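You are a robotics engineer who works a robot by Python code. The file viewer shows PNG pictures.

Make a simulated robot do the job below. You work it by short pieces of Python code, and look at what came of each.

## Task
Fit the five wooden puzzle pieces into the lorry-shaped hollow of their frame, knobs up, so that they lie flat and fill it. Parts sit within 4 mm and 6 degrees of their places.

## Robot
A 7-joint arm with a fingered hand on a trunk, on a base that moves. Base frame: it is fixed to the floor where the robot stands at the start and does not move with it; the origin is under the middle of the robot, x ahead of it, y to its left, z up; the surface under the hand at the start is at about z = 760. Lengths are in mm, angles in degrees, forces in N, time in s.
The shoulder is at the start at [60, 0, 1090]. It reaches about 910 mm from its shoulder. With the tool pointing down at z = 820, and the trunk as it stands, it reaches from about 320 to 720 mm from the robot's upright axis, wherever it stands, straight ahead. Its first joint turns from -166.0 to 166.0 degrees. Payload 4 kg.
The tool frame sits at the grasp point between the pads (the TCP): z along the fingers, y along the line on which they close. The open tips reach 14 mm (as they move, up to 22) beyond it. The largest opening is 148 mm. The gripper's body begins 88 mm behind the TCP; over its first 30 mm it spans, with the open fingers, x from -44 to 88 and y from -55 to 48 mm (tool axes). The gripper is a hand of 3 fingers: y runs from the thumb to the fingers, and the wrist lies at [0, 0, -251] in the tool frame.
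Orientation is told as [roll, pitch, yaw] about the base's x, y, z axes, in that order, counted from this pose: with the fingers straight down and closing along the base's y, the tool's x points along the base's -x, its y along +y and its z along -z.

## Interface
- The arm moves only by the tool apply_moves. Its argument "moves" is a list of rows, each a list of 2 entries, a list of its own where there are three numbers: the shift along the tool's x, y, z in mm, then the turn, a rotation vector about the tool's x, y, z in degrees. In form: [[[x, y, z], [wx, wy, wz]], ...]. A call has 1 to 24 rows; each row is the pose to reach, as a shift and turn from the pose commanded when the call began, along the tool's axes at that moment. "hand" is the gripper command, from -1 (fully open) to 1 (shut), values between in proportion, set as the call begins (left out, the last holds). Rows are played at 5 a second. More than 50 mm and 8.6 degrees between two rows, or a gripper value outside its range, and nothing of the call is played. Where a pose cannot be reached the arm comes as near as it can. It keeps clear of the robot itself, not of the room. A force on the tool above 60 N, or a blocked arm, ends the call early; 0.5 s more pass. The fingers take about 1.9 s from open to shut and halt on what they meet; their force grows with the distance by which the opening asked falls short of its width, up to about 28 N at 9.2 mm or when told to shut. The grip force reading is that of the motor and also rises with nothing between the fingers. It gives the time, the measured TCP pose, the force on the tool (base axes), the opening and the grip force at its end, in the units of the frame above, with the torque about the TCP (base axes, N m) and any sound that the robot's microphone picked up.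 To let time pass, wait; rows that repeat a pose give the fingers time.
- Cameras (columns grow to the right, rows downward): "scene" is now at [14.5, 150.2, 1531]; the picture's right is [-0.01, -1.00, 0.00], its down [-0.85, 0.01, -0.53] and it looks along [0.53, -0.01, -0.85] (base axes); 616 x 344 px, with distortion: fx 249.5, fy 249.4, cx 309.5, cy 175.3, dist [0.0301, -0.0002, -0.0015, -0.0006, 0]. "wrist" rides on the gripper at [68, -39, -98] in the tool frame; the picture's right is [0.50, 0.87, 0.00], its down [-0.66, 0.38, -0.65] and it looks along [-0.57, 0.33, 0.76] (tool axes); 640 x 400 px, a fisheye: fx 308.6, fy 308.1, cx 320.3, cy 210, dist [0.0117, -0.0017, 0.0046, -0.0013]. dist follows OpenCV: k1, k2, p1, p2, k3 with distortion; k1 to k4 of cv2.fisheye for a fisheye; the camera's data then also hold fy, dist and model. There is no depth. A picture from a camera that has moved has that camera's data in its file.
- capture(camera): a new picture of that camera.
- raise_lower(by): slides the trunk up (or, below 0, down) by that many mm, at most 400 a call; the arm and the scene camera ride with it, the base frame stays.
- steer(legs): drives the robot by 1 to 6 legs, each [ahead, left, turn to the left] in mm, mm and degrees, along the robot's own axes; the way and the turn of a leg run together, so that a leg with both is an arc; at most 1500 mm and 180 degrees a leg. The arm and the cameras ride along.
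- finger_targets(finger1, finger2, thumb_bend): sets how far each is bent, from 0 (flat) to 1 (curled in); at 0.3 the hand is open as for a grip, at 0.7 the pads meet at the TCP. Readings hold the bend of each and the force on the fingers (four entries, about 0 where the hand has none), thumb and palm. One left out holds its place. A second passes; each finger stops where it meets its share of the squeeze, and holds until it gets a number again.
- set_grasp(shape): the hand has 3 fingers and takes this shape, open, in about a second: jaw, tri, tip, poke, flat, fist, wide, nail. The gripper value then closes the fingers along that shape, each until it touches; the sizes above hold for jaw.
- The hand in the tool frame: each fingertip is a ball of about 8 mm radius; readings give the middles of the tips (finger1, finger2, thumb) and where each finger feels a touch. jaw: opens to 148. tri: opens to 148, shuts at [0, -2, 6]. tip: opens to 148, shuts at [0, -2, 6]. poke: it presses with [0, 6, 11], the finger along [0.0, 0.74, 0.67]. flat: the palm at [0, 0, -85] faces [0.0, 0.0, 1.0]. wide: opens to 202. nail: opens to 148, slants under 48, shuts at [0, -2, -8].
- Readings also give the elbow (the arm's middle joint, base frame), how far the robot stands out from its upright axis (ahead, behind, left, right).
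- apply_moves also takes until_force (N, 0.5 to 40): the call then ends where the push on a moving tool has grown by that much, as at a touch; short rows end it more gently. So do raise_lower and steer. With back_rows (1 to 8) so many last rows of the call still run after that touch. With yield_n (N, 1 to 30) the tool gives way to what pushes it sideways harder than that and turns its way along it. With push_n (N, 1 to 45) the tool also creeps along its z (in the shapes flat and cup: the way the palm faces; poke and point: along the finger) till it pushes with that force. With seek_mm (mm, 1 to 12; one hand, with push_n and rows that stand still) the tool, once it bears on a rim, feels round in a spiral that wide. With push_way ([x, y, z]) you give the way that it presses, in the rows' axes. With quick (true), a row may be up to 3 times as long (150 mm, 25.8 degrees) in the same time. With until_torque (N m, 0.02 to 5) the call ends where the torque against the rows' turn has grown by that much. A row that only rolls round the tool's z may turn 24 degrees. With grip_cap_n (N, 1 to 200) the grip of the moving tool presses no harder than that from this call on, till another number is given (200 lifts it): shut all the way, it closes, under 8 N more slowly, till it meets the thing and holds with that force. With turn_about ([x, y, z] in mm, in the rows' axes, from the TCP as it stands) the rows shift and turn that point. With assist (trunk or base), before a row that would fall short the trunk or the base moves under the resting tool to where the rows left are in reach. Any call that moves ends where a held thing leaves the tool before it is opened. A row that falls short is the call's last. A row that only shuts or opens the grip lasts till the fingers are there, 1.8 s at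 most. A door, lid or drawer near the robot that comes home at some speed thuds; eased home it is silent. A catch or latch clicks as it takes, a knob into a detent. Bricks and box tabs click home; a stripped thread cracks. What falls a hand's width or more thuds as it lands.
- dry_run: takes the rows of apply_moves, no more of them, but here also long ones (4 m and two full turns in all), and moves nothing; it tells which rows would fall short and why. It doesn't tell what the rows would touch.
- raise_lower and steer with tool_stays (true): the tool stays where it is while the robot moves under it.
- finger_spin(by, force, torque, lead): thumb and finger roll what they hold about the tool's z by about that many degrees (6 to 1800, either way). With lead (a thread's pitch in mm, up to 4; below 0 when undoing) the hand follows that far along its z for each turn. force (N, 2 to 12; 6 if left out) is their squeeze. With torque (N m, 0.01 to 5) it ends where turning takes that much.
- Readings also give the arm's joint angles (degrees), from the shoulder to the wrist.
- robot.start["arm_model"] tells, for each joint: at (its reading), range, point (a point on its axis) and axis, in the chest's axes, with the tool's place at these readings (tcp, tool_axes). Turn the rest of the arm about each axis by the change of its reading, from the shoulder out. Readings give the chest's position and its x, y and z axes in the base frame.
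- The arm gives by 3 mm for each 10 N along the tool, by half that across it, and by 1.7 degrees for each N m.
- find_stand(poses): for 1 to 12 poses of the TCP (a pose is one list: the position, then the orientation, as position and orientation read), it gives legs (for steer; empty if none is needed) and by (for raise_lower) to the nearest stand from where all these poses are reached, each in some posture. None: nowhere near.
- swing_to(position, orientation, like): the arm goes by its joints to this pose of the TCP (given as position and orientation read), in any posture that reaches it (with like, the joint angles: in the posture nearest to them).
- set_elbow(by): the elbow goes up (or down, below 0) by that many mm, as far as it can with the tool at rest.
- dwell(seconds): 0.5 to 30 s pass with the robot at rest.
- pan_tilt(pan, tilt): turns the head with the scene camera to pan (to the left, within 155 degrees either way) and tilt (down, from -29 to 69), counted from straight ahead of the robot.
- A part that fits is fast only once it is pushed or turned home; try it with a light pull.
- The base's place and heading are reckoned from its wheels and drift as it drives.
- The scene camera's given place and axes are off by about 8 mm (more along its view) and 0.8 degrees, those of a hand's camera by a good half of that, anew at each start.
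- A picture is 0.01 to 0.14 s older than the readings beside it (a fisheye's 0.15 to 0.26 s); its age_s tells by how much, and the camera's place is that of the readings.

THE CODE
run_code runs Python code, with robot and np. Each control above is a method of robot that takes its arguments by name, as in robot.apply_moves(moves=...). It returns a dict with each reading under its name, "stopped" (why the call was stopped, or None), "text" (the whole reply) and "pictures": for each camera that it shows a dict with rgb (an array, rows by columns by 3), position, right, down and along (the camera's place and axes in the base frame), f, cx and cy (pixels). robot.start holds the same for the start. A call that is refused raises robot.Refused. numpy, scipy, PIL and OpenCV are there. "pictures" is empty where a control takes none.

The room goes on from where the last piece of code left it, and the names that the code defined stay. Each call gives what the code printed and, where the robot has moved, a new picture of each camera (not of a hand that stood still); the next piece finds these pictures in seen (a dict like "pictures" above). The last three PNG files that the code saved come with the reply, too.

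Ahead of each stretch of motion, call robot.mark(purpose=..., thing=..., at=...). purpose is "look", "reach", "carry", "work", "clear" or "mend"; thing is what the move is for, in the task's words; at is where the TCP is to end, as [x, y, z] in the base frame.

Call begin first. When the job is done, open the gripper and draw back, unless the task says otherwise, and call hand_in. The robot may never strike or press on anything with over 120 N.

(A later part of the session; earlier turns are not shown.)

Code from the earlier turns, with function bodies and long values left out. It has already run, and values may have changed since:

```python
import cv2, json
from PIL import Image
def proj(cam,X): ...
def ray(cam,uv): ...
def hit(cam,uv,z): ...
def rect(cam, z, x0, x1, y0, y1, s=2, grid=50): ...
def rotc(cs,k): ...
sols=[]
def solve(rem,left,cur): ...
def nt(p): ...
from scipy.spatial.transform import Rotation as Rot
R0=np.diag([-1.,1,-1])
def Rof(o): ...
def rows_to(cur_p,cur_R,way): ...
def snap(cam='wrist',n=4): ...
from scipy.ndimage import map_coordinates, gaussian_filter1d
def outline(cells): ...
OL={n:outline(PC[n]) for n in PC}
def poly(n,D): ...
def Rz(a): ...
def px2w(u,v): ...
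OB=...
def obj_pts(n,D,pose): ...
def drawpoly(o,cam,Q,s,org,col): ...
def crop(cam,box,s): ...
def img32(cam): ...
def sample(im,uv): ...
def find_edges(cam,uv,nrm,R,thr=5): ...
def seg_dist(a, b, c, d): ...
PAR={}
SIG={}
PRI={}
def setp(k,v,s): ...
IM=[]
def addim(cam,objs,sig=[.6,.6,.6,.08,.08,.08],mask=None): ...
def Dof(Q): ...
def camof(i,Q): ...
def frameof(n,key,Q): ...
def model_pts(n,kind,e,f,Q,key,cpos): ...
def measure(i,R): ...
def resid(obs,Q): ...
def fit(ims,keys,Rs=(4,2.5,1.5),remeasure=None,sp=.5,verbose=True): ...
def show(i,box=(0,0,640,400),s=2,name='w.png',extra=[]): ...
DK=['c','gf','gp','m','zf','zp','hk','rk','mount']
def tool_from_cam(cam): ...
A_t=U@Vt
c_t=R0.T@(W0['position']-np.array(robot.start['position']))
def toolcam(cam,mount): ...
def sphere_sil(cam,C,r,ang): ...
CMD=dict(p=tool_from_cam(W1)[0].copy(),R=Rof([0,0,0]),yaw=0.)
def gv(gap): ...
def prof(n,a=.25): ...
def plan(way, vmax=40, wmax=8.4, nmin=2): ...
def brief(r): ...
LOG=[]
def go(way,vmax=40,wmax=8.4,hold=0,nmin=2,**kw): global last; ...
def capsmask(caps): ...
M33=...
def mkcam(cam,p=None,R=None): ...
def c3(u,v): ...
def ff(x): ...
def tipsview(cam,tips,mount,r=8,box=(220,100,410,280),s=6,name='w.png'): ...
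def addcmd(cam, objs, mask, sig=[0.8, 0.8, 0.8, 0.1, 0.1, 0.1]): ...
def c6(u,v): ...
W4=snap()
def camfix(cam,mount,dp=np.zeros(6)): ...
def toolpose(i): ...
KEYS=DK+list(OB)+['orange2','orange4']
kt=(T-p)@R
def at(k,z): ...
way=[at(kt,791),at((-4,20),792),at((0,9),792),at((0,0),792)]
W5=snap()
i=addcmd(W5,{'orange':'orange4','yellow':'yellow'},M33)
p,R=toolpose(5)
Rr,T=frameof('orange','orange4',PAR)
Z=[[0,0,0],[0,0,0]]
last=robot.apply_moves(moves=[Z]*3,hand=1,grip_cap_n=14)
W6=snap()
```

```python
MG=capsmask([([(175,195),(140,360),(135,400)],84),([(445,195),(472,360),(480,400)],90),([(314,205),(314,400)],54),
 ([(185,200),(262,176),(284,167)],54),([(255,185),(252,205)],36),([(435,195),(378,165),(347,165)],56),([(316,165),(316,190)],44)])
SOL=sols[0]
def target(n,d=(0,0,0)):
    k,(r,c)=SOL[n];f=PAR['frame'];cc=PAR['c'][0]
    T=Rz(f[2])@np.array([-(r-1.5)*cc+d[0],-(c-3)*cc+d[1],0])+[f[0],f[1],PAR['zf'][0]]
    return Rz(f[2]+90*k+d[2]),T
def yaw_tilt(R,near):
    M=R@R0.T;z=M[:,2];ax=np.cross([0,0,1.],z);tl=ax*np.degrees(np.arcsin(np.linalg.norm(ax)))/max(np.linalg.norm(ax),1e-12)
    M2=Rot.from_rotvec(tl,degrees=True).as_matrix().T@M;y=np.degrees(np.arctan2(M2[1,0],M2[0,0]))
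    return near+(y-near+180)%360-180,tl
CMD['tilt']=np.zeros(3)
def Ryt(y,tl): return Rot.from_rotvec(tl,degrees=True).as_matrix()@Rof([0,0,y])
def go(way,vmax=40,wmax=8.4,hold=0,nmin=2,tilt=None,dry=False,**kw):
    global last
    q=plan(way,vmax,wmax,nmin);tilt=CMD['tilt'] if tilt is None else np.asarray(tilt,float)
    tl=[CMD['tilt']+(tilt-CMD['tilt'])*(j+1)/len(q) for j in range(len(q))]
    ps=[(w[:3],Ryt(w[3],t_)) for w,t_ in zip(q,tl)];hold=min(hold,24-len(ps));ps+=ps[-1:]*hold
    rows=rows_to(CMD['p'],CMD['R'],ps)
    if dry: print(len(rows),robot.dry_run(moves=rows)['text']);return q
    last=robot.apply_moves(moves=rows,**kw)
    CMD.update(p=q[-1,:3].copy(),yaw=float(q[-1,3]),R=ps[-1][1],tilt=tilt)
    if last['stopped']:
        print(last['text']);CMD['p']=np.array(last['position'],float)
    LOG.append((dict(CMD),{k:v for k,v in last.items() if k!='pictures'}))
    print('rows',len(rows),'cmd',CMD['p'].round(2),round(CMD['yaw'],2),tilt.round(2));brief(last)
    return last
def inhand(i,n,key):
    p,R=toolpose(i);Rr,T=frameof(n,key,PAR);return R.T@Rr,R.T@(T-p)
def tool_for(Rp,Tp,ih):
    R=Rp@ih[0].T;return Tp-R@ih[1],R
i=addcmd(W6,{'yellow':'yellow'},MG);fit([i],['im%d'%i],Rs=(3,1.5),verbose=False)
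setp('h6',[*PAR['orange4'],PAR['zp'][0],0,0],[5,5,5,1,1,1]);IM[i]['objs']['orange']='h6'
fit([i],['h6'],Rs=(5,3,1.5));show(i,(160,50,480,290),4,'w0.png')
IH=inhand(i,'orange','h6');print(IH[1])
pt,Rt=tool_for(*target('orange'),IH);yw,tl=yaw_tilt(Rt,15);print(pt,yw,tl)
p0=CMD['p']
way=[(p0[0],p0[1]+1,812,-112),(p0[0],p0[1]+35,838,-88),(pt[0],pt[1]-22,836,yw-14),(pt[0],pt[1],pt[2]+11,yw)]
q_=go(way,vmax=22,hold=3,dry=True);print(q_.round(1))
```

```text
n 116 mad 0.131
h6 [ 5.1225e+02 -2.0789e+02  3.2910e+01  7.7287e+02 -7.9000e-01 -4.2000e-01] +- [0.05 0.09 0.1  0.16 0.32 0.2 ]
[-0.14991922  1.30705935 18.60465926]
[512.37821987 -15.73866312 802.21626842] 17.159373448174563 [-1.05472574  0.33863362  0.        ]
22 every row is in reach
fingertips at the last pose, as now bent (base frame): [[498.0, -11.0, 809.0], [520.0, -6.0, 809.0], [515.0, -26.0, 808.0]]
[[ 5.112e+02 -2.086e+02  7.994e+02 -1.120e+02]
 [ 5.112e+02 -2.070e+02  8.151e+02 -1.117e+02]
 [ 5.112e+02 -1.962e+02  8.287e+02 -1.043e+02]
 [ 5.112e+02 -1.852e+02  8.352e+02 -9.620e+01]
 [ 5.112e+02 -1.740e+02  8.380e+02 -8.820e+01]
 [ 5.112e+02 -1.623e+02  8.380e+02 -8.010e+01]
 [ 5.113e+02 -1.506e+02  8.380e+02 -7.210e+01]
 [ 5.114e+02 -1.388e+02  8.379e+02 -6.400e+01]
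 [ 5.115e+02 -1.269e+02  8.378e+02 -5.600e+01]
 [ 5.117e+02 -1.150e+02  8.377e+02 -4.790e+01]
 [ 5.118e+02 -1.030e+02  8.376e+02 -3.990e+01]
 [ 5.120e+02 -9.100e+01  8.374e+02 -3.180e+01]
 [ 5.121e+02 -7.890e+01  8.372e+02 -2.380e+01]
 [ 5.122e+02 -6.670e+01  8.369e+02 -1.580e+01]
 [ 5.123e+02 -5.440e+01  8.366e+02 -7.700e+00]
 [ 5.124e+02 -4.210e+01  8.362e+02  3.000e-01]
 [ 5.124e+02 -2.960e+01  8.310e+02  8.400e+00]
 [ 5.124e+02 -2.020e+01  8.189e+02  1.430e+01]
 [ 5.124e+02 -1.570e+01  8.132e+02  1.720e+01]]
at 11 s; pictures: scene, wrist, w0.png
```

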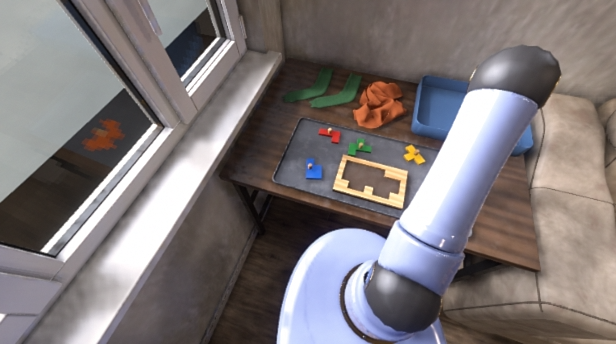

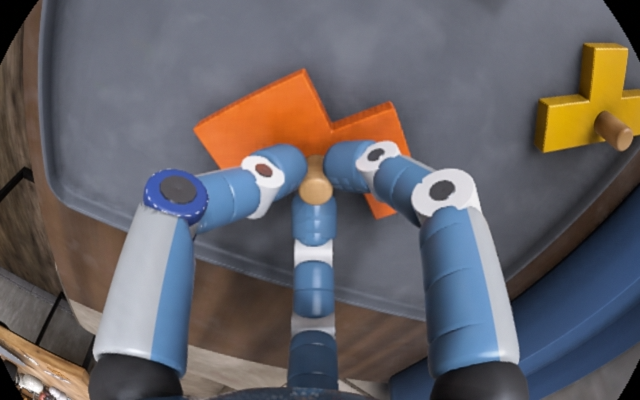

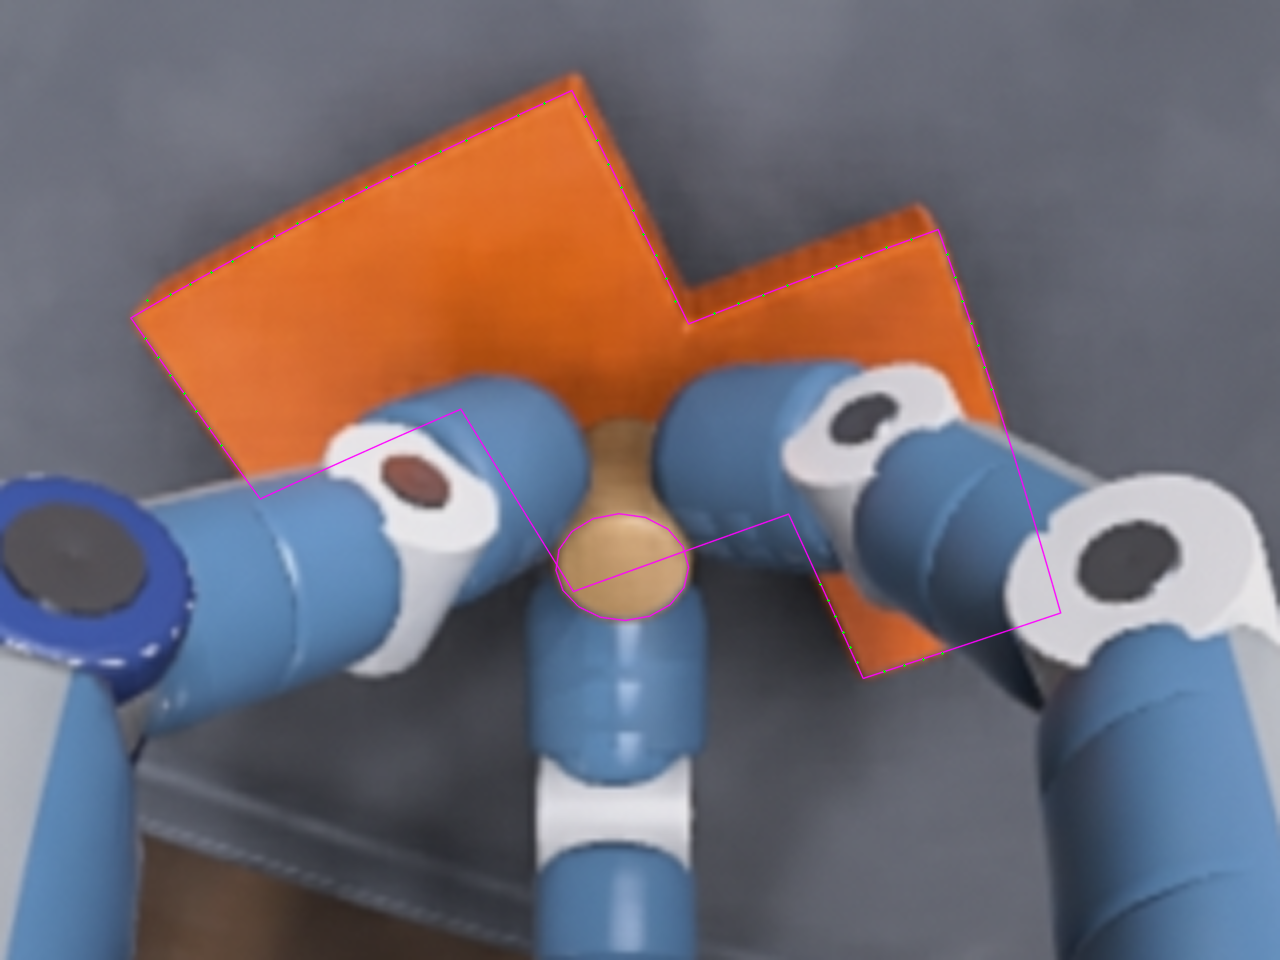

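```python
way[-1]=(pt[0],pt[1],pt[2]+13,yw)
robot.mark(purpose="carry",thing="orange puzzle piece",at=pt.tolist())
go(way,vmax=22,hold=4)
W7=snap(n=6)
cv2.circle(MG,(316,192),17,0,-1)
def occl(n,key,h=6.5,grow=3):
    # image mask of a piece (top and sides), for hiding what lies under it
    def mk(cam):
        R,T=frameof(n,key,PAR);q=poly(n,Dof(PAR));m=np.zeros((400,640),np.uint8)
        for z in np.linspace(0,-h,5):
            Q=np.c_[q,0*q[:,0]+z]@R.T+T;pts=np.concatenate([np.linspace(Q[j],Q[(j+1)%len(Q)],8) for j in range(len(Q))])
            cv2.fillPoly(m,[np.round(proj(cam,pts)).astype(np.int32)],1)
        return cv2.dilate(m,np.ones((2*grow+1,2*grow+1),np.uint8))
    return mk
def set_held(i,n,key,ih,sig=[3,3,4,1,1.5,1.5]):
    p,R=toolpose(i);Rp=R@ih[0];T=p+R@ih[1];z=Rp[:,2]
    rx=np.degrees(-np.arcsin(z[1]));ry=np.degrees(np.arctan2(z[0],z[2]));M=Rot.from_euler('xy',[rx,ry],degrees=True).as_matrix().T@Rp
    setp(key,[T[0],T[1],np.degrees(np.arctan2(M[1,0],M[0,0])),T[2],rx,ry],sig);IM[i]['objs'][n]=key
def hide_under(i,n,key):
    m=occl(n,key)(camof(i,PAR))
    def filt(nn,kind,e,X,uv,cp):
        if nn==n: return np.ones(len(X),bool)
        ui=np.clip(np.round(uv).astype(int),0,[639,399]);return m[ui[:,1],ui[:,0]]==0
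    IM[i]['filt']=filt
i=addcmd(W7,{'hollow':'frame','outer':'frame','yellow':'yellow','green':'green','blue':'blue'},MG)
set_held(i,'orange','h7',IH);hide_under(i,'orange','h7')
show(i,name='w0.png')
```

```text
rows 23 cmd [512.38 -15.74 815.22] 17.16 [0. 0. 0.]
{'t': 16.1, 'stopped': None, 'position': [511.2, -14.6, 814.0], 'orientation': [-0.1, -0.1, 16.9], 'force': [-0.7, -0.2, 0.1], 'torque': [0.01, 0.02, 0.01], 'finger_gap': 10.5, 'grasp_force': 10.5, 'finger forces': [9.6, 8.8, 0.0, 0.0, 8.7, 0.0], 'fingertips': [[11.4, 5.8, 4.0], [-10.5, 5.9, 4.5], [-0.5, -11.7, 5.2]], 'joint angles': [23.7, 33.0, 6.0, 125.2, -8.7, 22.0, -117.6]}
at 16 s; pictures: scene, wrist, w0.png
```

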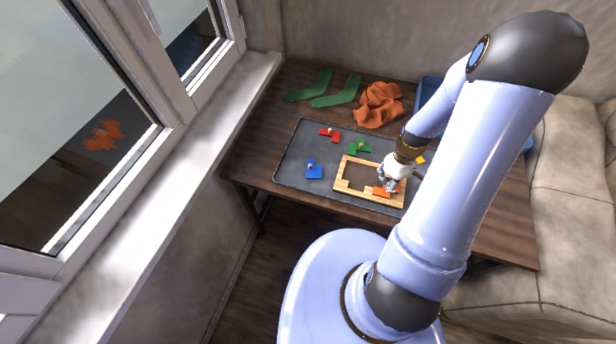

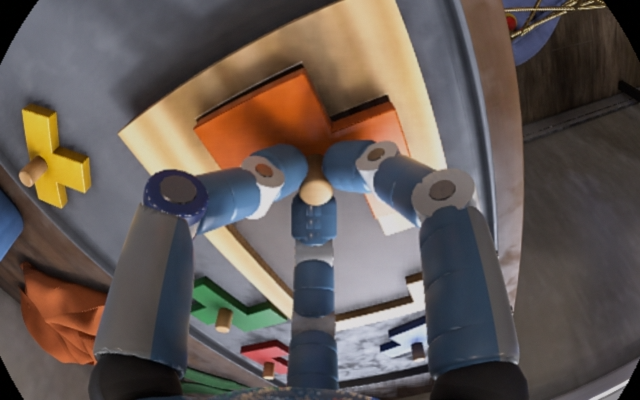

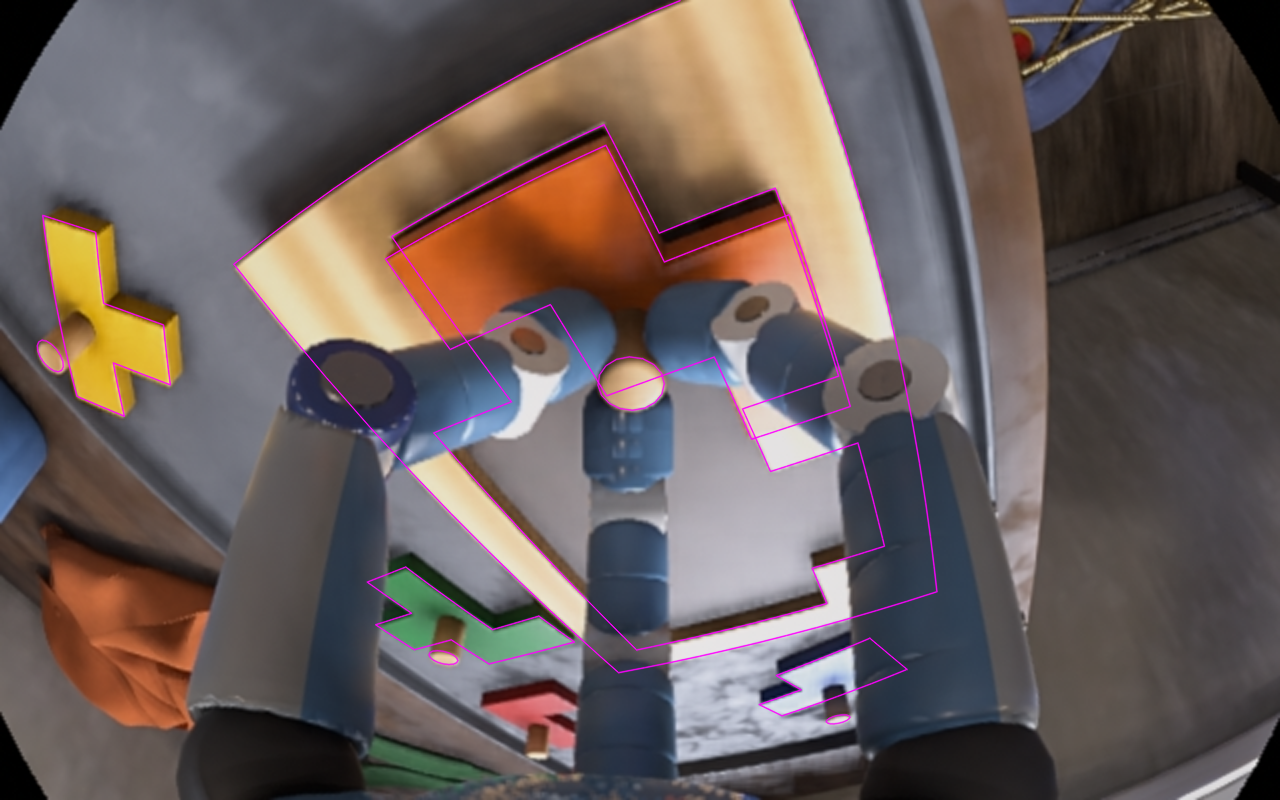

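```python
np.set_printoptions(suppress=True,linewidth=150)
def offs(n,key,d=(0,0,0)):
    Rp,T=frameof(n,key,PAR);Rg,Tg=target(n,d)
    rv=Rot.from_matrix(Rp@Rg.T).as_rotvec(degrees=True);Rf=Rz(PAR['frame'][2])
    return (Rf.T@(T-Tg)).round(2),(Rf.T@rv).round(2)
fit([7],['im7','h7'],Rs=(4,2.5),verbose=False);hide_under(7,'orange','h7')
IM[5]['objs']={'orange':'orange4','yellow':'yellow'}
KEYS=DK+list(OB)+['orange2','orange4','h6','h7']
fit(range(8),KEYS+['im%d'%j for j in range(8)],Rs=(2,1.5),remeasure=[6,7])
print(offs('orange','h7'));print(inhand(7,'orange','h7')[1],inhand(6,'orange','h6')[1]);print(toolpose(7)[0]-CMD['p'])
show(7,(170,40,470,260),5,'w0.png')
```

```text
n 2585 mad 0.127
c [28.15] +- [0.08]
gf [0.48] +- [0.05]
gp [0.52] +- [0.02]
m [18.09] +- [0.08]
zf [783.92] +- [0.55]
zp [771.89] +- [0.56]
hk [19.73] +- [0.09]
rk [6.69] +- [0.05]
mount [-0.17  4.72 -1.66  0.12 -0.21 -0.14] +- [0.53 0.5  0.2  0.06 0.2  0.23]
frame [542.66  34.41 -18.15] +- [0.95 0.77 0.3 ]
red [764.46 164.8  -13.03] +- [1.8  1.87 0.56]
green [691.58  52.15 -11.86] +- [1.21 1.39 0.35]
yellow [ 658.75 -148.78   23.78] +- [0.78 1.14 0.31]
blue [599.29 243.6   -2.31] +- [1.97 1.37 0.44]
orange [ 461.62 -149.23   30.45] +- [0.53 0.51 0.33]
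orange2 [ 490.66 -185.53   32.82] +- [0.65 0.58 0.33]
orange4 [ 510.7  -207.95   33.69] +- [0.72 0.63 0.31]
h6 [ 512.03 -207.6    32.77  772.64   -1.03   -0.32] +- [0.76 0.65 0.33 0.57 0.31 0.21]
h7 [510.7  -13.53 161.33 795.76  -0.2    0.57] +- [0.74 0.62 0.32 0.54 0.24 0.31]
im0 [ 0.81  1.26 -0.29  0.1  -0.01 -0.08] +- [1.14 1.18 0.65 0.05 0.06 0.08]
im1 [-0.61  2.17  0.48  0.04  0.01 -0.12] +- [0.82 0.81 0.61 0.06 0.07 0.07]
im2 [-1.29 -0.09  1.62  0.08  0.2  -0.17] +- [0.54 0.64 0.48 0.09 0.09 0.08]
im3 [-0.08  0.45  2.29  0.07  0.21  0.07] +- [0.48 0.51 0.4  0.11 0.08 0.08]
im4 [-0.35 -0.6  -0.08  0.03  0.08  0.01] +- [0.46 0.46 0.38 0.08 0.06 0.06]
im5 [ 0.45  0.09 -0.61 -0.03  0.06  0.05] +- [0.47 0.47 0.37 0.08 0.07 0.07]
im6 [ 0.2   0.18 -0.58  0.01  0.01  0.01] +- [0.51 0.5  0.44 0.09 0.09 0.09]
im7 [-0.07 -0.06  0.23  0.03  0.04 -0.06] +- [0.74 0.74 0.36 0.05 0.06 0.07]
(array([-1.35,  0.78, 11.84]), array([-0.37,  0.48, -0.52]))
[ 0.33931932  1.64870953 18.7662558 ] [ 0.37043935  1.23224774 18.71909184]
[-0.86235281  0.72998129 -0.69300889]
at 16 s; pictures: w0.png
```

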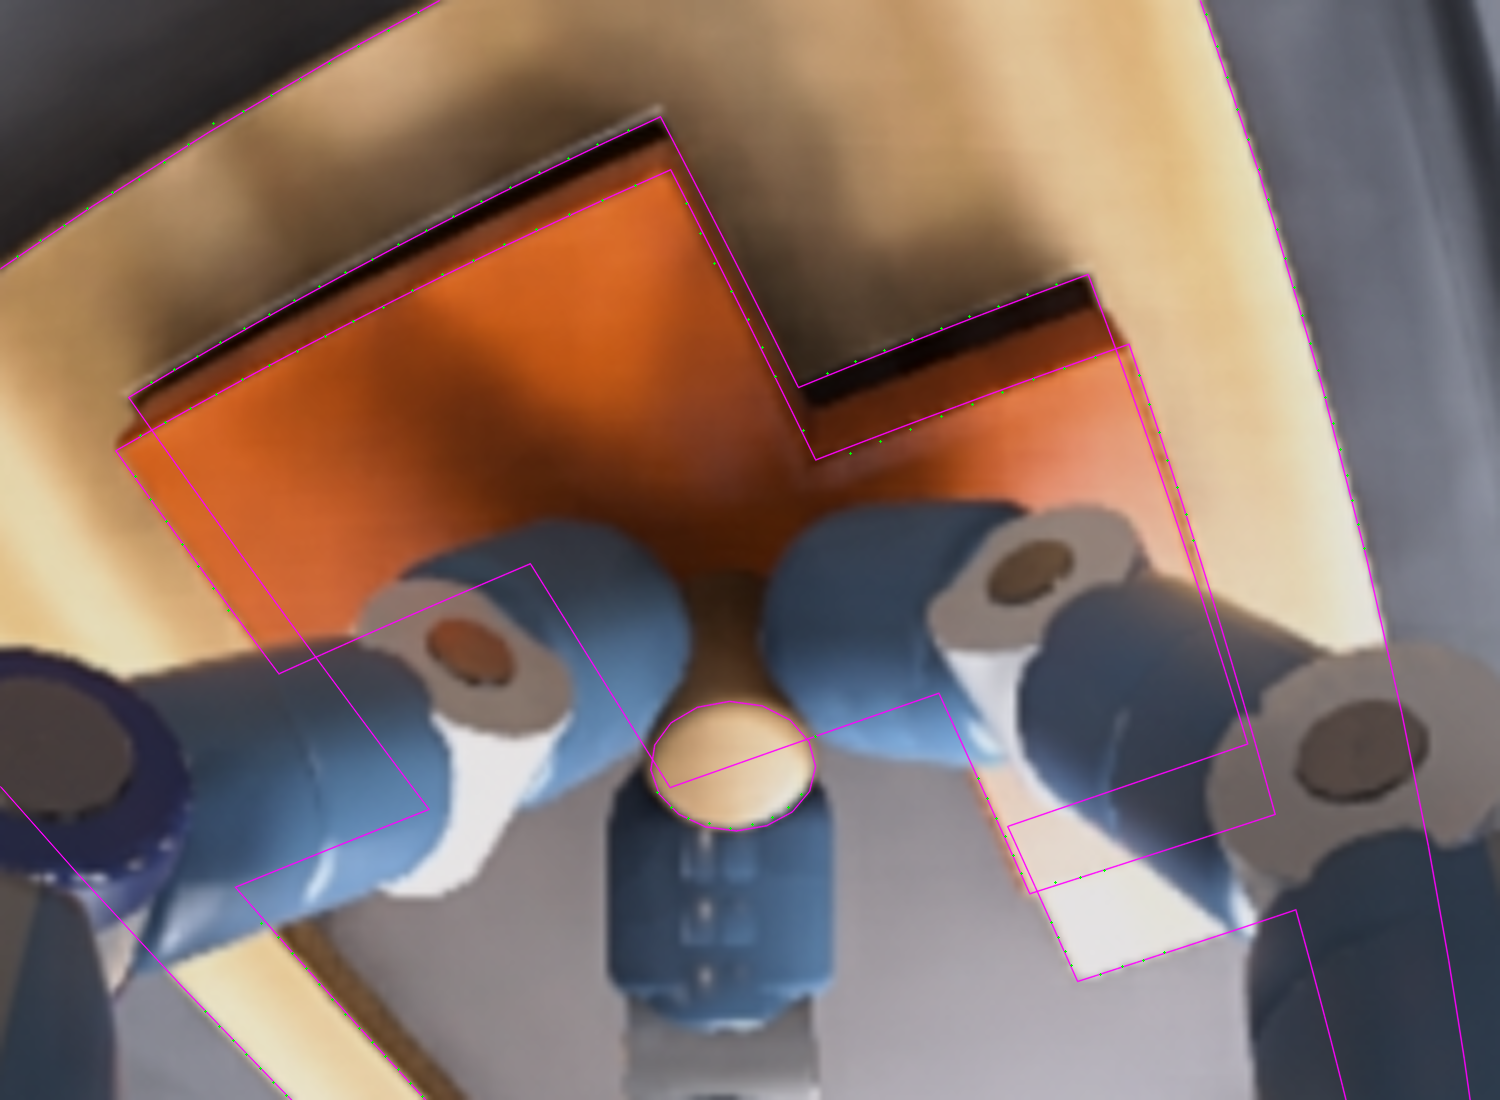

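```python
def side_h(i,n,key,e,fs=np.linspace(.25,.75,5),zs=np.arange(-13,3,.1)):
    cam=camof(i,PAR);X,_=model_pts(n,'top',np.full(len(fs),e),fs,PAR,key,cam['position'])
    pr=sample(img32(cam),proj(cam,X[:,None]+zs[None,:,None]*np.array([0,0,1.]))).mean(0)
    g=np.linalg.norm(gaussian_filter1d(pr,3,axis=0,order=1),axis=1)*10
    k=np.where((g[1:-1]>g[:-2])&(g[1:-1]>=g[2:])&(g[1:-1]>4))[0]+1
    return [(round(zs[j],1),round(g[j])) for j in k]
for e in(6,7,8,9): print('h6',e,side_h(6,'orange','h6',e))
for e in range(8): print('y',e,side_h(4,'yellow','yellow',e))
for e in range(len(OL['hollow'][0])): print('hol',e,side_h(2,'hollow','frame',e),side_h(7,'hollow','frame',e))
```

```text
h6 6 [(np.float64(-8.1), 27), (np.float64(-0.0), 27), (np.float64(2.3), 9)]
h6 7 [(np.float64(-10.0), 11), (np.float64(-7.9), 13), (np.float64(0.3), 10)]
h6 8 [(np.float64(-8.2), 15), (np.float64(-6.9), 14), (np.float64(-5.4), 12), (np.float64(-4.2), 9), (np.float64(-2.1), 9), (np.float64(-0.2), 15)]
h6 9 [(np.float64(-0.0), 58)]
y 0 [(np.float64(-7.9), 4), (np.float64(-6.2), 4), (np.float64(0.2), 29)]
y 1 [(np.float64(-12.4), 10), (np.float64(-11.1), 8), (np.float64(-8.0), 9)]
y 2 [(np.float64(-12.4), 12), (np.float64(-10.5), 19), (np.float64(-8.7), 17), (np.float64(-5.6), 9), (np.float64(0.1), 44), (np.float64(2.4), 17)]
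y 3 [(np.float64(-12.4), 8), (np.float64(-10.6), 5), (np.float64(-0.1), 88)]
y 4 [(np.float64(-8.3), 34), (np.float64(0.4), 53), (np.float64(2.3), 31)]
y 5 [(np.float64(-12.1), 16), (np.float64(-11.0), 16), (np.float64(-9.0), 17), (np.float64(-0.1), 73)]
y 6 [(np.float64(-8.6), 42), (np.float64(-3.6), 5), (np.float64(-0.2), 65), (np.float64(1.8), 45)]
y 7 [(np.float64(-12.4), 12), (np.float64(-9.2), 12), (np.float64(0.1), 86)]
hol 0 [(np.float64(-12.0), 11), (np.float64(-9.6), 10), (np.float64(-8.6), 10), (np.float64(-7.7), 10), (np.float64(-5.6), 10)] [(np.float64(-3.3), 5), (np.float64(-0.6), 38)]
hol 1 [(np.float64(-12.0), 8), (np.float64(-8.5), 9), (np.float64(-7.5), 9), (np.float64(-0.6), 29)] []
hol 2 [(np.float64(-4.0), 8), (np.float64(-0.5), 69)] [(np.float64(-5.9), 13), (np.float64(-3.9), 8), (np.float64(-2.8), 23), (np.float64(-1.2), 28), (np.float64(0.2), 27)]
hol 3 [(np.float64(-7.5), 12), (np.float64(-0.1), 76)] [(np.float64(-12.5), 5), (np.float64(-6.2), 10)]
hol 4 [(np.float64(-11.0), 15), (np.float64(-2.9), 6), (np.float64(-0.6), 58), (np.float64(0.5), 69)] [(np.float64(0.1), 14)]
hol 5 [(np.float64(-7.6), 27), (np.float64(0.1), 36)] [(np.float64(-7.3), 26), (np.float64(0.1), 73)]
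hol 6 [] [(np.float64(-12.2), 17), (np.float64(-7.3), 76), (np.float64(-4.9), 10), (np.float64(-0.1), 149)]
hol 7 [] [(np.float64(-10.5), 27), (np.float64(-8.3), 27), (np.float64(-6.2), 17), (np.float64(-5.1), 16), (np.float64(-1.9), 24), (np.float64(0.3), 32), (np.float64(1.9), 34)]
hol 8 [] [(np.float64(-12.3), 12), (np.float64(-7.4), 30), (np.float64(-5.1), 4), (np.float64(-0.0), 59)]
hol 9 [(np.float64(-11.3), 20), (np.float64(-5.5), 21), (np.float64(0.4), 22)] []
hol 10 [(np.float64(2.2), 25)] [(np.float64(-12.1), 12), (np.float64(-10.2), 13), (np.float64(-5.8), 16), (np.float64(-5.1), 16), (np.float64(-3.9), 14), (np.float64(-0.0), 45)]
hol 11 [(np.float64(2.6), 7)] [(np.float64(-2.3), 8), (np.float64(0.2), 12), (np.float64(1.5), 15)]
hol 12 [] [(np.float64(-0.2), 14)]
hol 13 [] [(np.float64(-9.4), 5), (np.float64(-7.0), 4), (np.float64(-4.4), 4), (np.float64(-1.8), 5), (np.float64(0.5), 10), (np.float64(2.5), 5)]
at 16 s; pictures: none, as the robot has not moved
```

```python
HP=8.2
def corr(i,n,key,dz,d=(0,0,0),tg=1.):
    # commanded tool pose that brings the held piece to its place, dz above the final height
    p,R=toolpose(i);Rp,T=frameof(n,key,PAR);Rg,Tg=target(n,d)
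    rv=Rot.from_matrix(Rg@Rp.T).as_rotvec();rv[:2]*=tg;dR=Rot.from_rotvec(rv).as_matrix()
    pn=Tg+[0,0,dz]+dR@(p-T);c=IM[i]['cmd']
    yw,tl=yaw_tilt(dR@c['R'],c['yaw']);return (*(c['p']+pn-p),yw),tl
def look_held(n,ih,objs,nm='w0.png',box=(170,40,470,260),s=5,d=(0,0,0)):
    c=snap(n=6);i=addcmd(c,objs,MG);key='h%d'%i;set_held(i,n,key,ih);hide_under(i,n,key)
    del IM[i]['objs'][n];fit([i],['im%d'%i],Rs=(4,2.5),verbose=False);set_held(i,n,key,ih,[1.5,1.5,2,.5,.7,.7]);hide_under(i,n,key)
    fit([i],['im%d'%i,key],Rs=(3,2,1.5),verbose=False)
    print('im',i,'offset',*offs(n,key,d),'inhand',inhand(i,n,key)[1].round(2),'tool-cmd',(toolpose(i)[0]-CMD['p']).round(2));show(i,box,s,nm);return i,key
w,tl=corr(7,'orange','h7',9.7,tg=.7);print(w,tl)
go([w],tilt=tl,hold=3)
i,key=look_held('orange',inhand(7,'orange','h7'),{'hollow':'frame','outer':'frame','yellow':'yellow','green':'green','blue':'blue'})
```

```text
(np.float64(513.304468361316), np.float64(-16.94257041046332), np.float64(813.0762793319591), np.float64(17.6785894645661)) [ 0.14369714 -0.3971657   0.        ]
rows 5 cmd [513.3  -16.94 813.08] 17.68 [ 0.14 -0.4   0.  ]
{'t': 17.2, 'stopped': None, 'position': [513.0, -15.5, 813.9], 'orientation': [-0.1, -0.1, 17.4], 'force': [-0.1, 0.5, -0.3], 'torque': [-0.02, 0.0, 0.0], 'finger_gap': 10.5, 'grasp_force': 10.1, 'finger forces': [9.6, 8.8, 0.0, 0.0, 8.6, 0.1], 'fingertips': [[11.4, 5.8, 4.0], [-10.5, 5.9, 4.5], [-0.5, -11.7, 5.2]], 'joint angles': [23.9, 33.5, 6.0, 124.9, -9.0, 21.8, -117.9]}
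im 8 offset [-0.07 -0.06 10.04] [-0.48  0.66 -0.02] inhand [ 0.56  1.63 18.42] tool-cmd [-0.62  0.82 -0.7 ]
at 17 s; pictures: scene, wrist, w0.png
```

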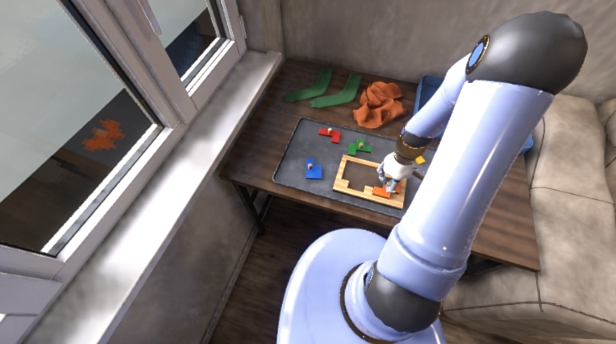

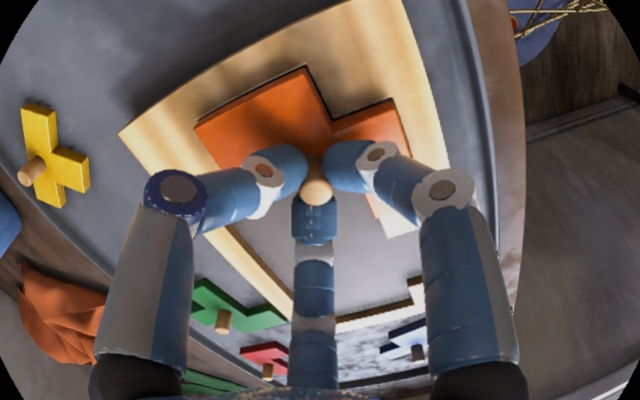

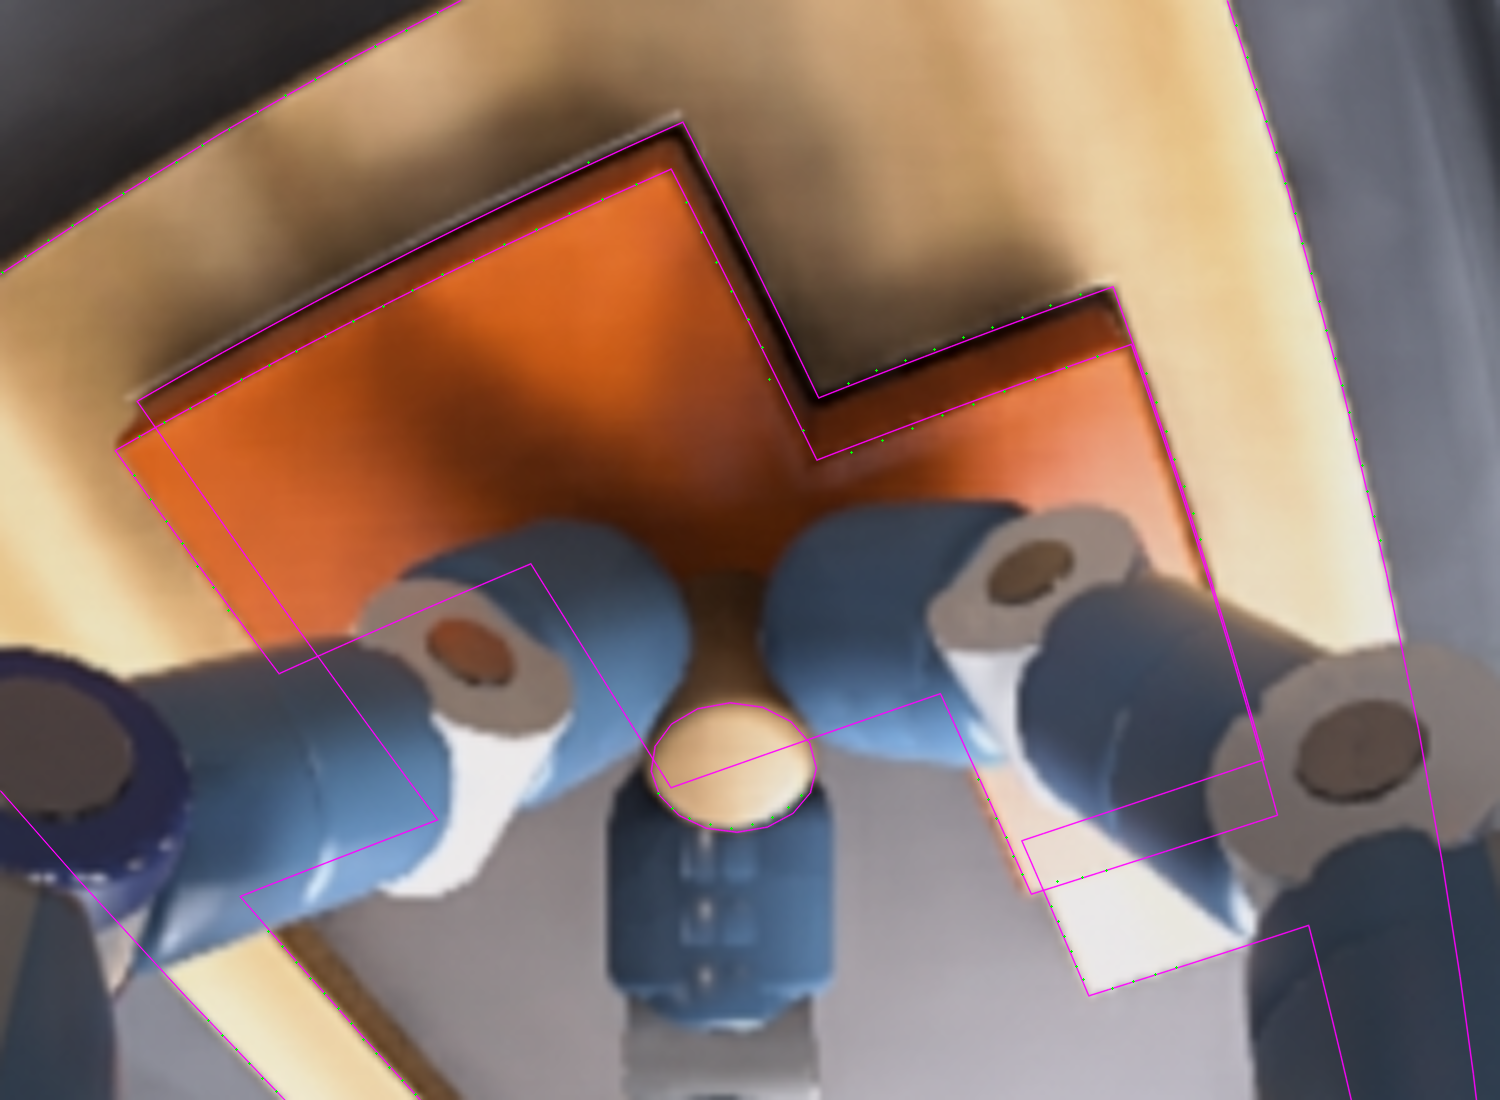

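```python
w,tl=corr(8,'orange','h8',-0.8,tg=.3);print(w,tl)
go([w],tilt=tl,vmax=2.8,hold=2,until_force=5)
i,key=look_held('orange',inhand(8,'orange','h8'),{'hollow':'frame','outer':'frame','yellow':'yellow','green':'green','blue':'blue'})
```

```text
(np.float64(513.3114670380143), np.float64(-16.93442398122467), np.float64(802.24334710526), np.float64(17.69917399922511)) [ 0.21882279 -0.63013374  0.        ]
t: 19.0
position: [512.6, -16.2, 804.2]
orientation: [-0.2, -0.6, 17.5]
force: [0.5, -1.3, 2.1]
torque: [-0.02, 0.04, 0.01]
finger_gap: 10.5
grasp_force: 13.5
shape: jaw
bend: [0.68, 0.69, 0.67]
finger forces: [12.6, 12.4, 0.1, 0.0, 12.4, 0.1]
fingertips: [[10.9, 6.1, 4.9], [-10.5, 5.9, 4.5], [0.1, -10.3, 4.3]]
touch: [[7.2, 4.1, 5.2], [-5.4, 3.0, 5.7], [0.9, -6.1, 5.6]]
joint angles: [23.8, 34.7, 5.8, 125.2, -9.3, 19.9, -117.7]
elbow: [366.8, 18.1, 1344.6]
joints allow a turn about the tool's z of: [360.0, -110.0]
trunk travel left (down, up): [-525.0, 65.0]
robot x, y, heading: [100.8, 103.4, -0.2]
stands out: [461.0, 351.0, 329.0, 325.0]
chest position: [102.0, 102.2, 1089.3]
chest axes: [[1.0, 0.0003, 0.0], [-0.0003, 1.0, 0.0], [0.0, 0.0, 1.0]]
head pan, tilt: [-0.6, 58.0]
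stopped in row 6: the force on the tool changed by as much as was asked; the commanded pose now lies on the row's line, as far along as the tool got
rows 7 cmd [512.6 -16.2 804.2] 17.7 [ 0.22 -0.63  0.  ]
{'t': 19.0, 'stopped': "stopped in row 6: the force on the tool changed by as much as was asked; the commanded pose now lies on the row's line, as far along as the tool got", 'position': [512.6, -16.2, 804.2], 'orientation': [-0.2, -0.6, 17.5], 'force': [0.5, -1.3, 2.1], 'torque': [-0.02, 0.04, 0.01], 'finger_gap': 10.5, 'grasp_force': 13.5, 'finger forces': [12.6, 12.4, 0.1, 0.0, 12.4, 0.1], 'fingertips': [[10.9, 6.1, 4.9], [-10.5, 5.9, 4.5], [0.1, -10.3, 4.3]], 'joint angles': [23.8, 34.7, 5.8, 125.2, -9.3, 19.9, -117.7]}
im 9 offset [0.4  0.05 1.65] [-0.48  0.09 -0.1 ] inhand [ 0.42  1.54 18.51] tool-cmd [ 0.23  0.08 -0.11]
at 19 s; pictures: scene, wrist, w0.png
```

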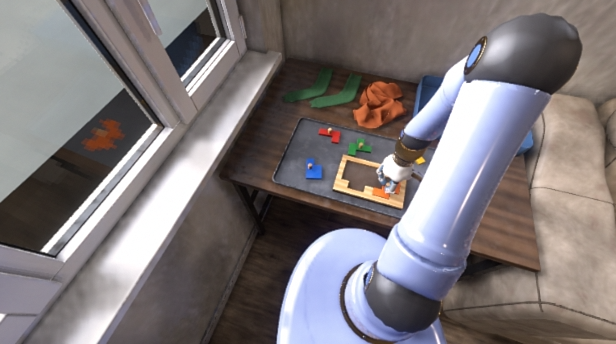

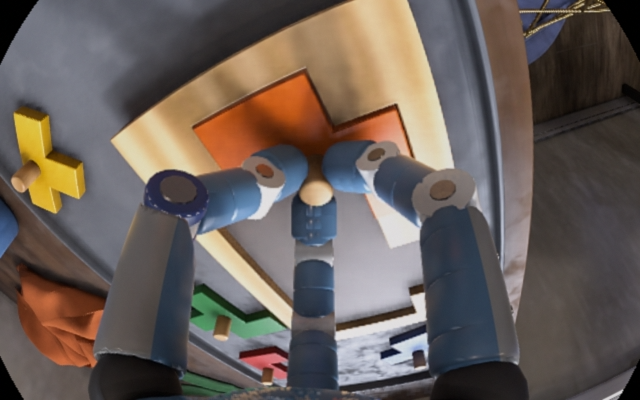

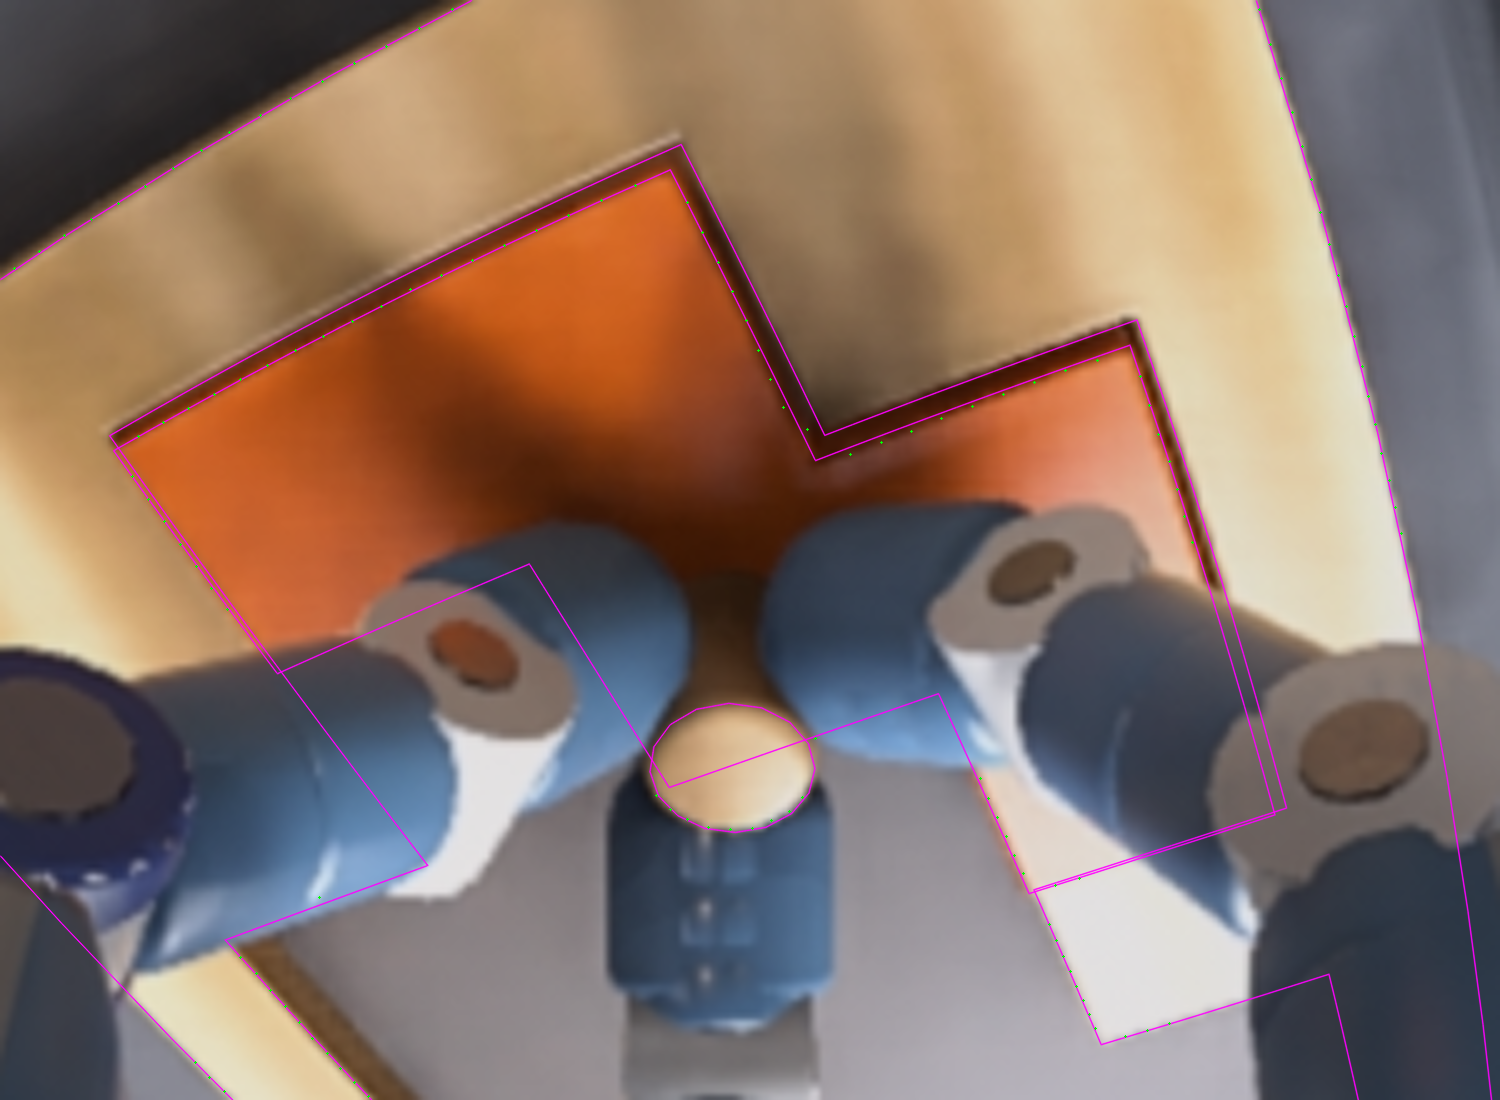

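```python
def release(gap=34):
    global last
    last=robot.apply_moves(moves=[Z],hand=gv(gap));brief(last)
p0=CMD['p'].copy();y0=CMD['yaw']
robot.mark(purpose="clear",thing="orange puzzle piece",at=[p0[0],p0[1],832])
release()
Wr=snap(n=4);ir=addcmd(Wr,{'hollow':'frame','outer':'frame','yellow':'yellow','green':'green','blue':'blue'},M33)
gx,gy=PAR['green'][:2]
robot.mark(purpose="reach",thing="green puzzle piece",at=[gx,gy,792])
go([(p0[0],p0[1],826,y0),(p0[0]+35,p0[1]+13,842,y0-5),(gx-25,gy-9,835,-10),(gx,gy,813,-14)],vmax=30,hold=3,tilt=[0,0,0])
Wg=snap(n=6);ig=addcmd(Wg,{'hollow':'frame','outer':'frame','yellow':'yellow','green':'green','red':'red'},M33)
show(ig,name='w0.png')
```

```text
{'t': 20.4, 'stopped': None, 'position': [512.5, -16.2, 803.7], 'orientation': [-0.1, -0.6, 17.5], 'force': [-0.5, 0.4, -0.2], 'torque': [0.02, 0.0, -0.02], 'finger_gap': 34.8, 'grasp_force': 0.1, 'finger forces': [0.0, 0.0, 0.1, 0.0, 0.0, 0.0], 'fingertips': [[21.0, 12.1, 6.3], [-20.9, 12.4, 6.5], [0.4, -25.6, 6.5]], 'joint angles': [23.8, 34.7, 5.8, 125.2, -9.3, 19.9, -117.7]}
rows 13 cmd [691.58  52.15 813.  ] -14.0 [0. 0. 0.]
{'t': 23.1, 'stopped': None, 'position': [692.2, 52.5, 811.4], 'orientation': [-0.3, 0.0, -14.3], 'force': [-0.5, 0.1, 0.1], 'torque': [0.01, -0.02, -0.01], 'finger_gap': 35.2, 'grasp_force': 0.1, 'finger forces': [0.0, 0.0, 0.0, 0.0, 0.1, 0.0], 'fingertips': [[21.0, 12.1, 6.3], [-20.7, 12.0, 6.3], [0.4, -25.6, 6.5]], 'joint angles': [5.3, 50.7, 0.1, 86.2, -0.7, 43.1, -80.4]}
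at 23 s; pictures: scene, wrist, w0.png
```

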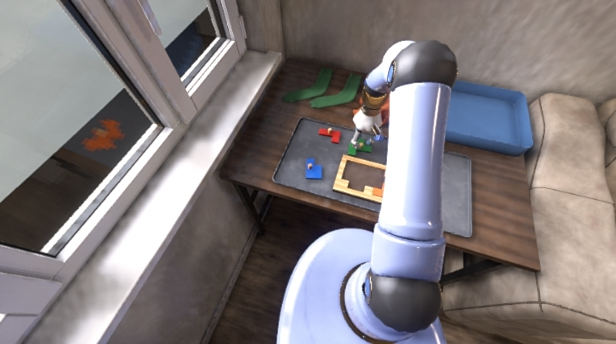

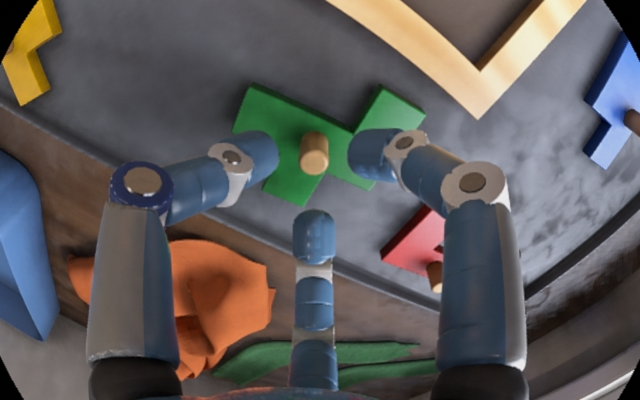

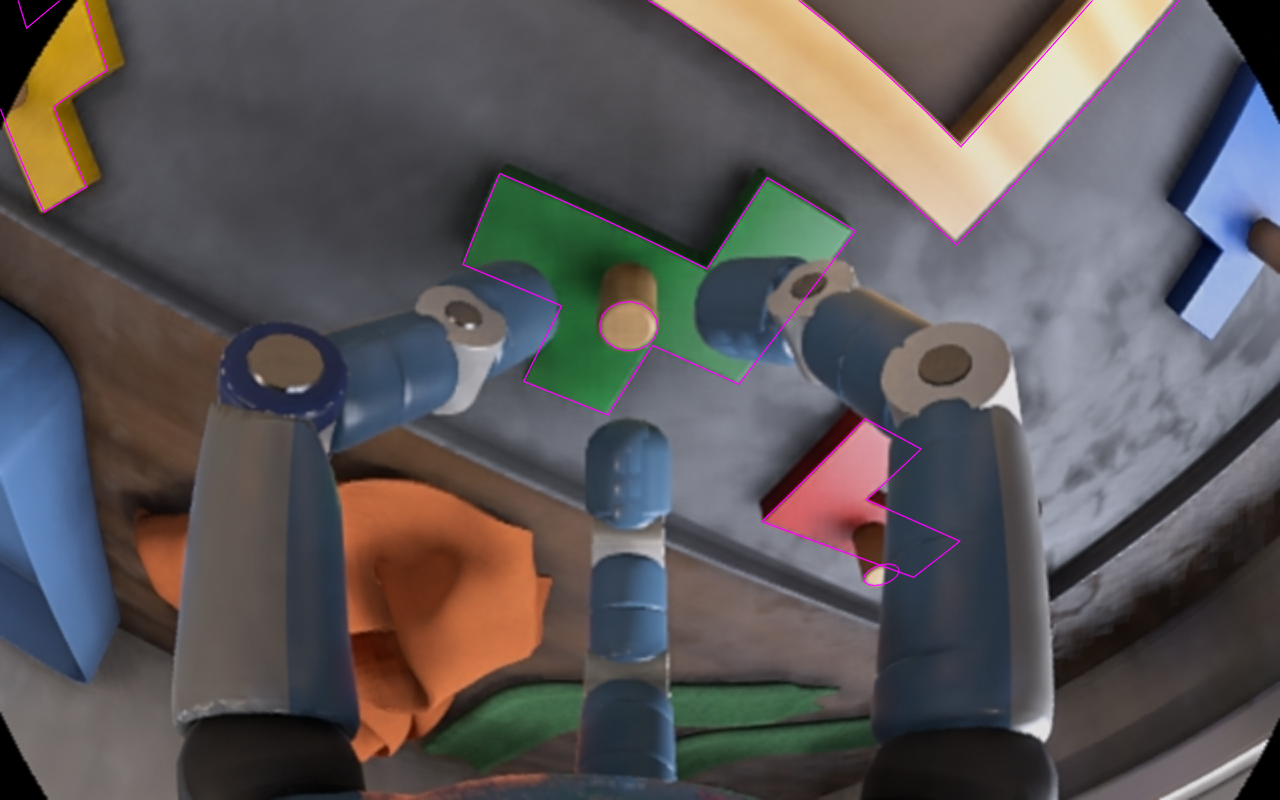

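```python
IM[ig]['objs']['blue']='blue'
fit([ig],['im%d'%ig],Rs=(3,2),verbose=False)
setp('orangeP',PAR['h9'],[2,2,2,2,1,1]);IM[ir]['objs']['orange']='orangeP';hide_under(ir,'orange','orangeP')
fit([ir],['im%d'%ir,'orangeP'],Rs=(3,2,1.5),verbose=False)
def bundle(new=(),verbose=False):
    ims=list(range(len(IM)));keys=DK+sorted({k for I in IM for k in I['objs'].values()})+['im%d'%j for j in ims]
    fit(ims,keys,Rs=(1.5,),remeasure=list(new),verbose=verbose)
    print({k:PAR[k].round(2).tolist() for k in DK+['frame']})
bundle([ig,ir])
print('orange',offs('orange','orangeP'));show(ir,(170,40,470,260),4,'w1.png')
def grasp(i,n,key):
    global last
    p,R=toolpose(i);Rr,T=frameof(n,key,PAR);goal=T-R@np.array([.2,1.2,19.8]);w=CMD['p']+goal-p;print('knob in tool',(R.T@(T-p)).round(2),'goal',w.round(2))
    go([(*w,CMD['yaw'])],vmax=5,hold=1,until_force=4)
    if last['stopped']: return False
    last=robot.apply_moves(moves=[Z]*3,hand=1,grip_cap_n=14);brief(last);return True
if grasp(ig,'green','green'):
    c=snap(n=6);i=addcmd(c,{'hollow':'frame','outer':'frame','red':'red','blue':'blue'},MG);fit([i],['im%d'%i],Rs=(3,1.5),verbose=False)
    key='h%d'%i;setp(key,[*PAR['green'],PAR['zp'][0]+.5,0,0],[3,3,3,.7,.7,.7]);IM[i]['objs']['green']=key
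    fit([i],[key],Rs=(5,3,1.5));show(i,(160,40,480,260),4,'w0.png');IH=inhand(i,'green',key);print(IH[1])
```

```text
{'c': [28.16], 'gf': [0.54], 'gp': [0.53], 'm': [18.1], 'zf': [783.97], 'zp': [771.78], 'hk': [19.7], 'rk': [6.72], 'mount': [-0.22, 4.76, -1.61, 0.07, -0.19, -0.08], 'frame': [542.61, 34.32, -18.16]}
orange (array([0.32, 0.08, 1.55]), array([-0.52,  0.33,  0.03]))
knob in tool [ 0.3  -0.02 40.3 ] goal [691.16  50.89 792.5 ]
rows 7 cmd [691.16  50.89 792.5 ] -14.0 [0. 0. 0.]
{'t': 24.7, 'stopped': None, 'position': [692.4, 50.4, 792.0], 'orientation': [-0.3, 0.0, -14.3], 'force': [0.1, 1.1, 0.5], 'torque': [0.03, -0.01, 0.01], 'finger_gap': 35.2, 'grasp_force': 0.0, 'finger forces': [0.0, 0.0, 0.0, 0.1, 0.0, 0.0], 'fingertips': [[21.0, 12.1, 6.3], [-20.7, 12.0, 6.3], [0.4, -25.6, 6.5]], 'joint angles': [5.5, 53.2, 0.2, 85.6, -0.8, 41.2, -80.5]}
{'t': 26.7, 'stopped': None, 'position': [692.3, 50.4, 792.0], 'orientation': [-0.3, 0.0, -14.3], 'force': [0.2, 0.0, 0.5], 'torque': [-0.02, 0.04, -0.01], 'finger_gap': 11.4, 'grasp_force': 10.0, 'finger forces': [8.9, 8.7, 0.0, 0.0, 8.3, 0.0], 'fingertips': [[10.2, 5.9, 5.0], [-10.4, 6.0, 6.1], [-0.9, -13.3, 5.4]], 'joint angles': [5.5, 53.2, 0.2, 85.6, -0.8, 41.1, -80.5]}
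n 195 mad 0.213
h12 [693.23  50.98 -12.43 772.    -0.49  -0.17] +- [0.11 0.07 0.15 0.16 0.27 0.19]
[-0.47870208  0.6647257  19.66273446]
at 27 s; pictures: scene, wrist, w1.png, w0.png
```

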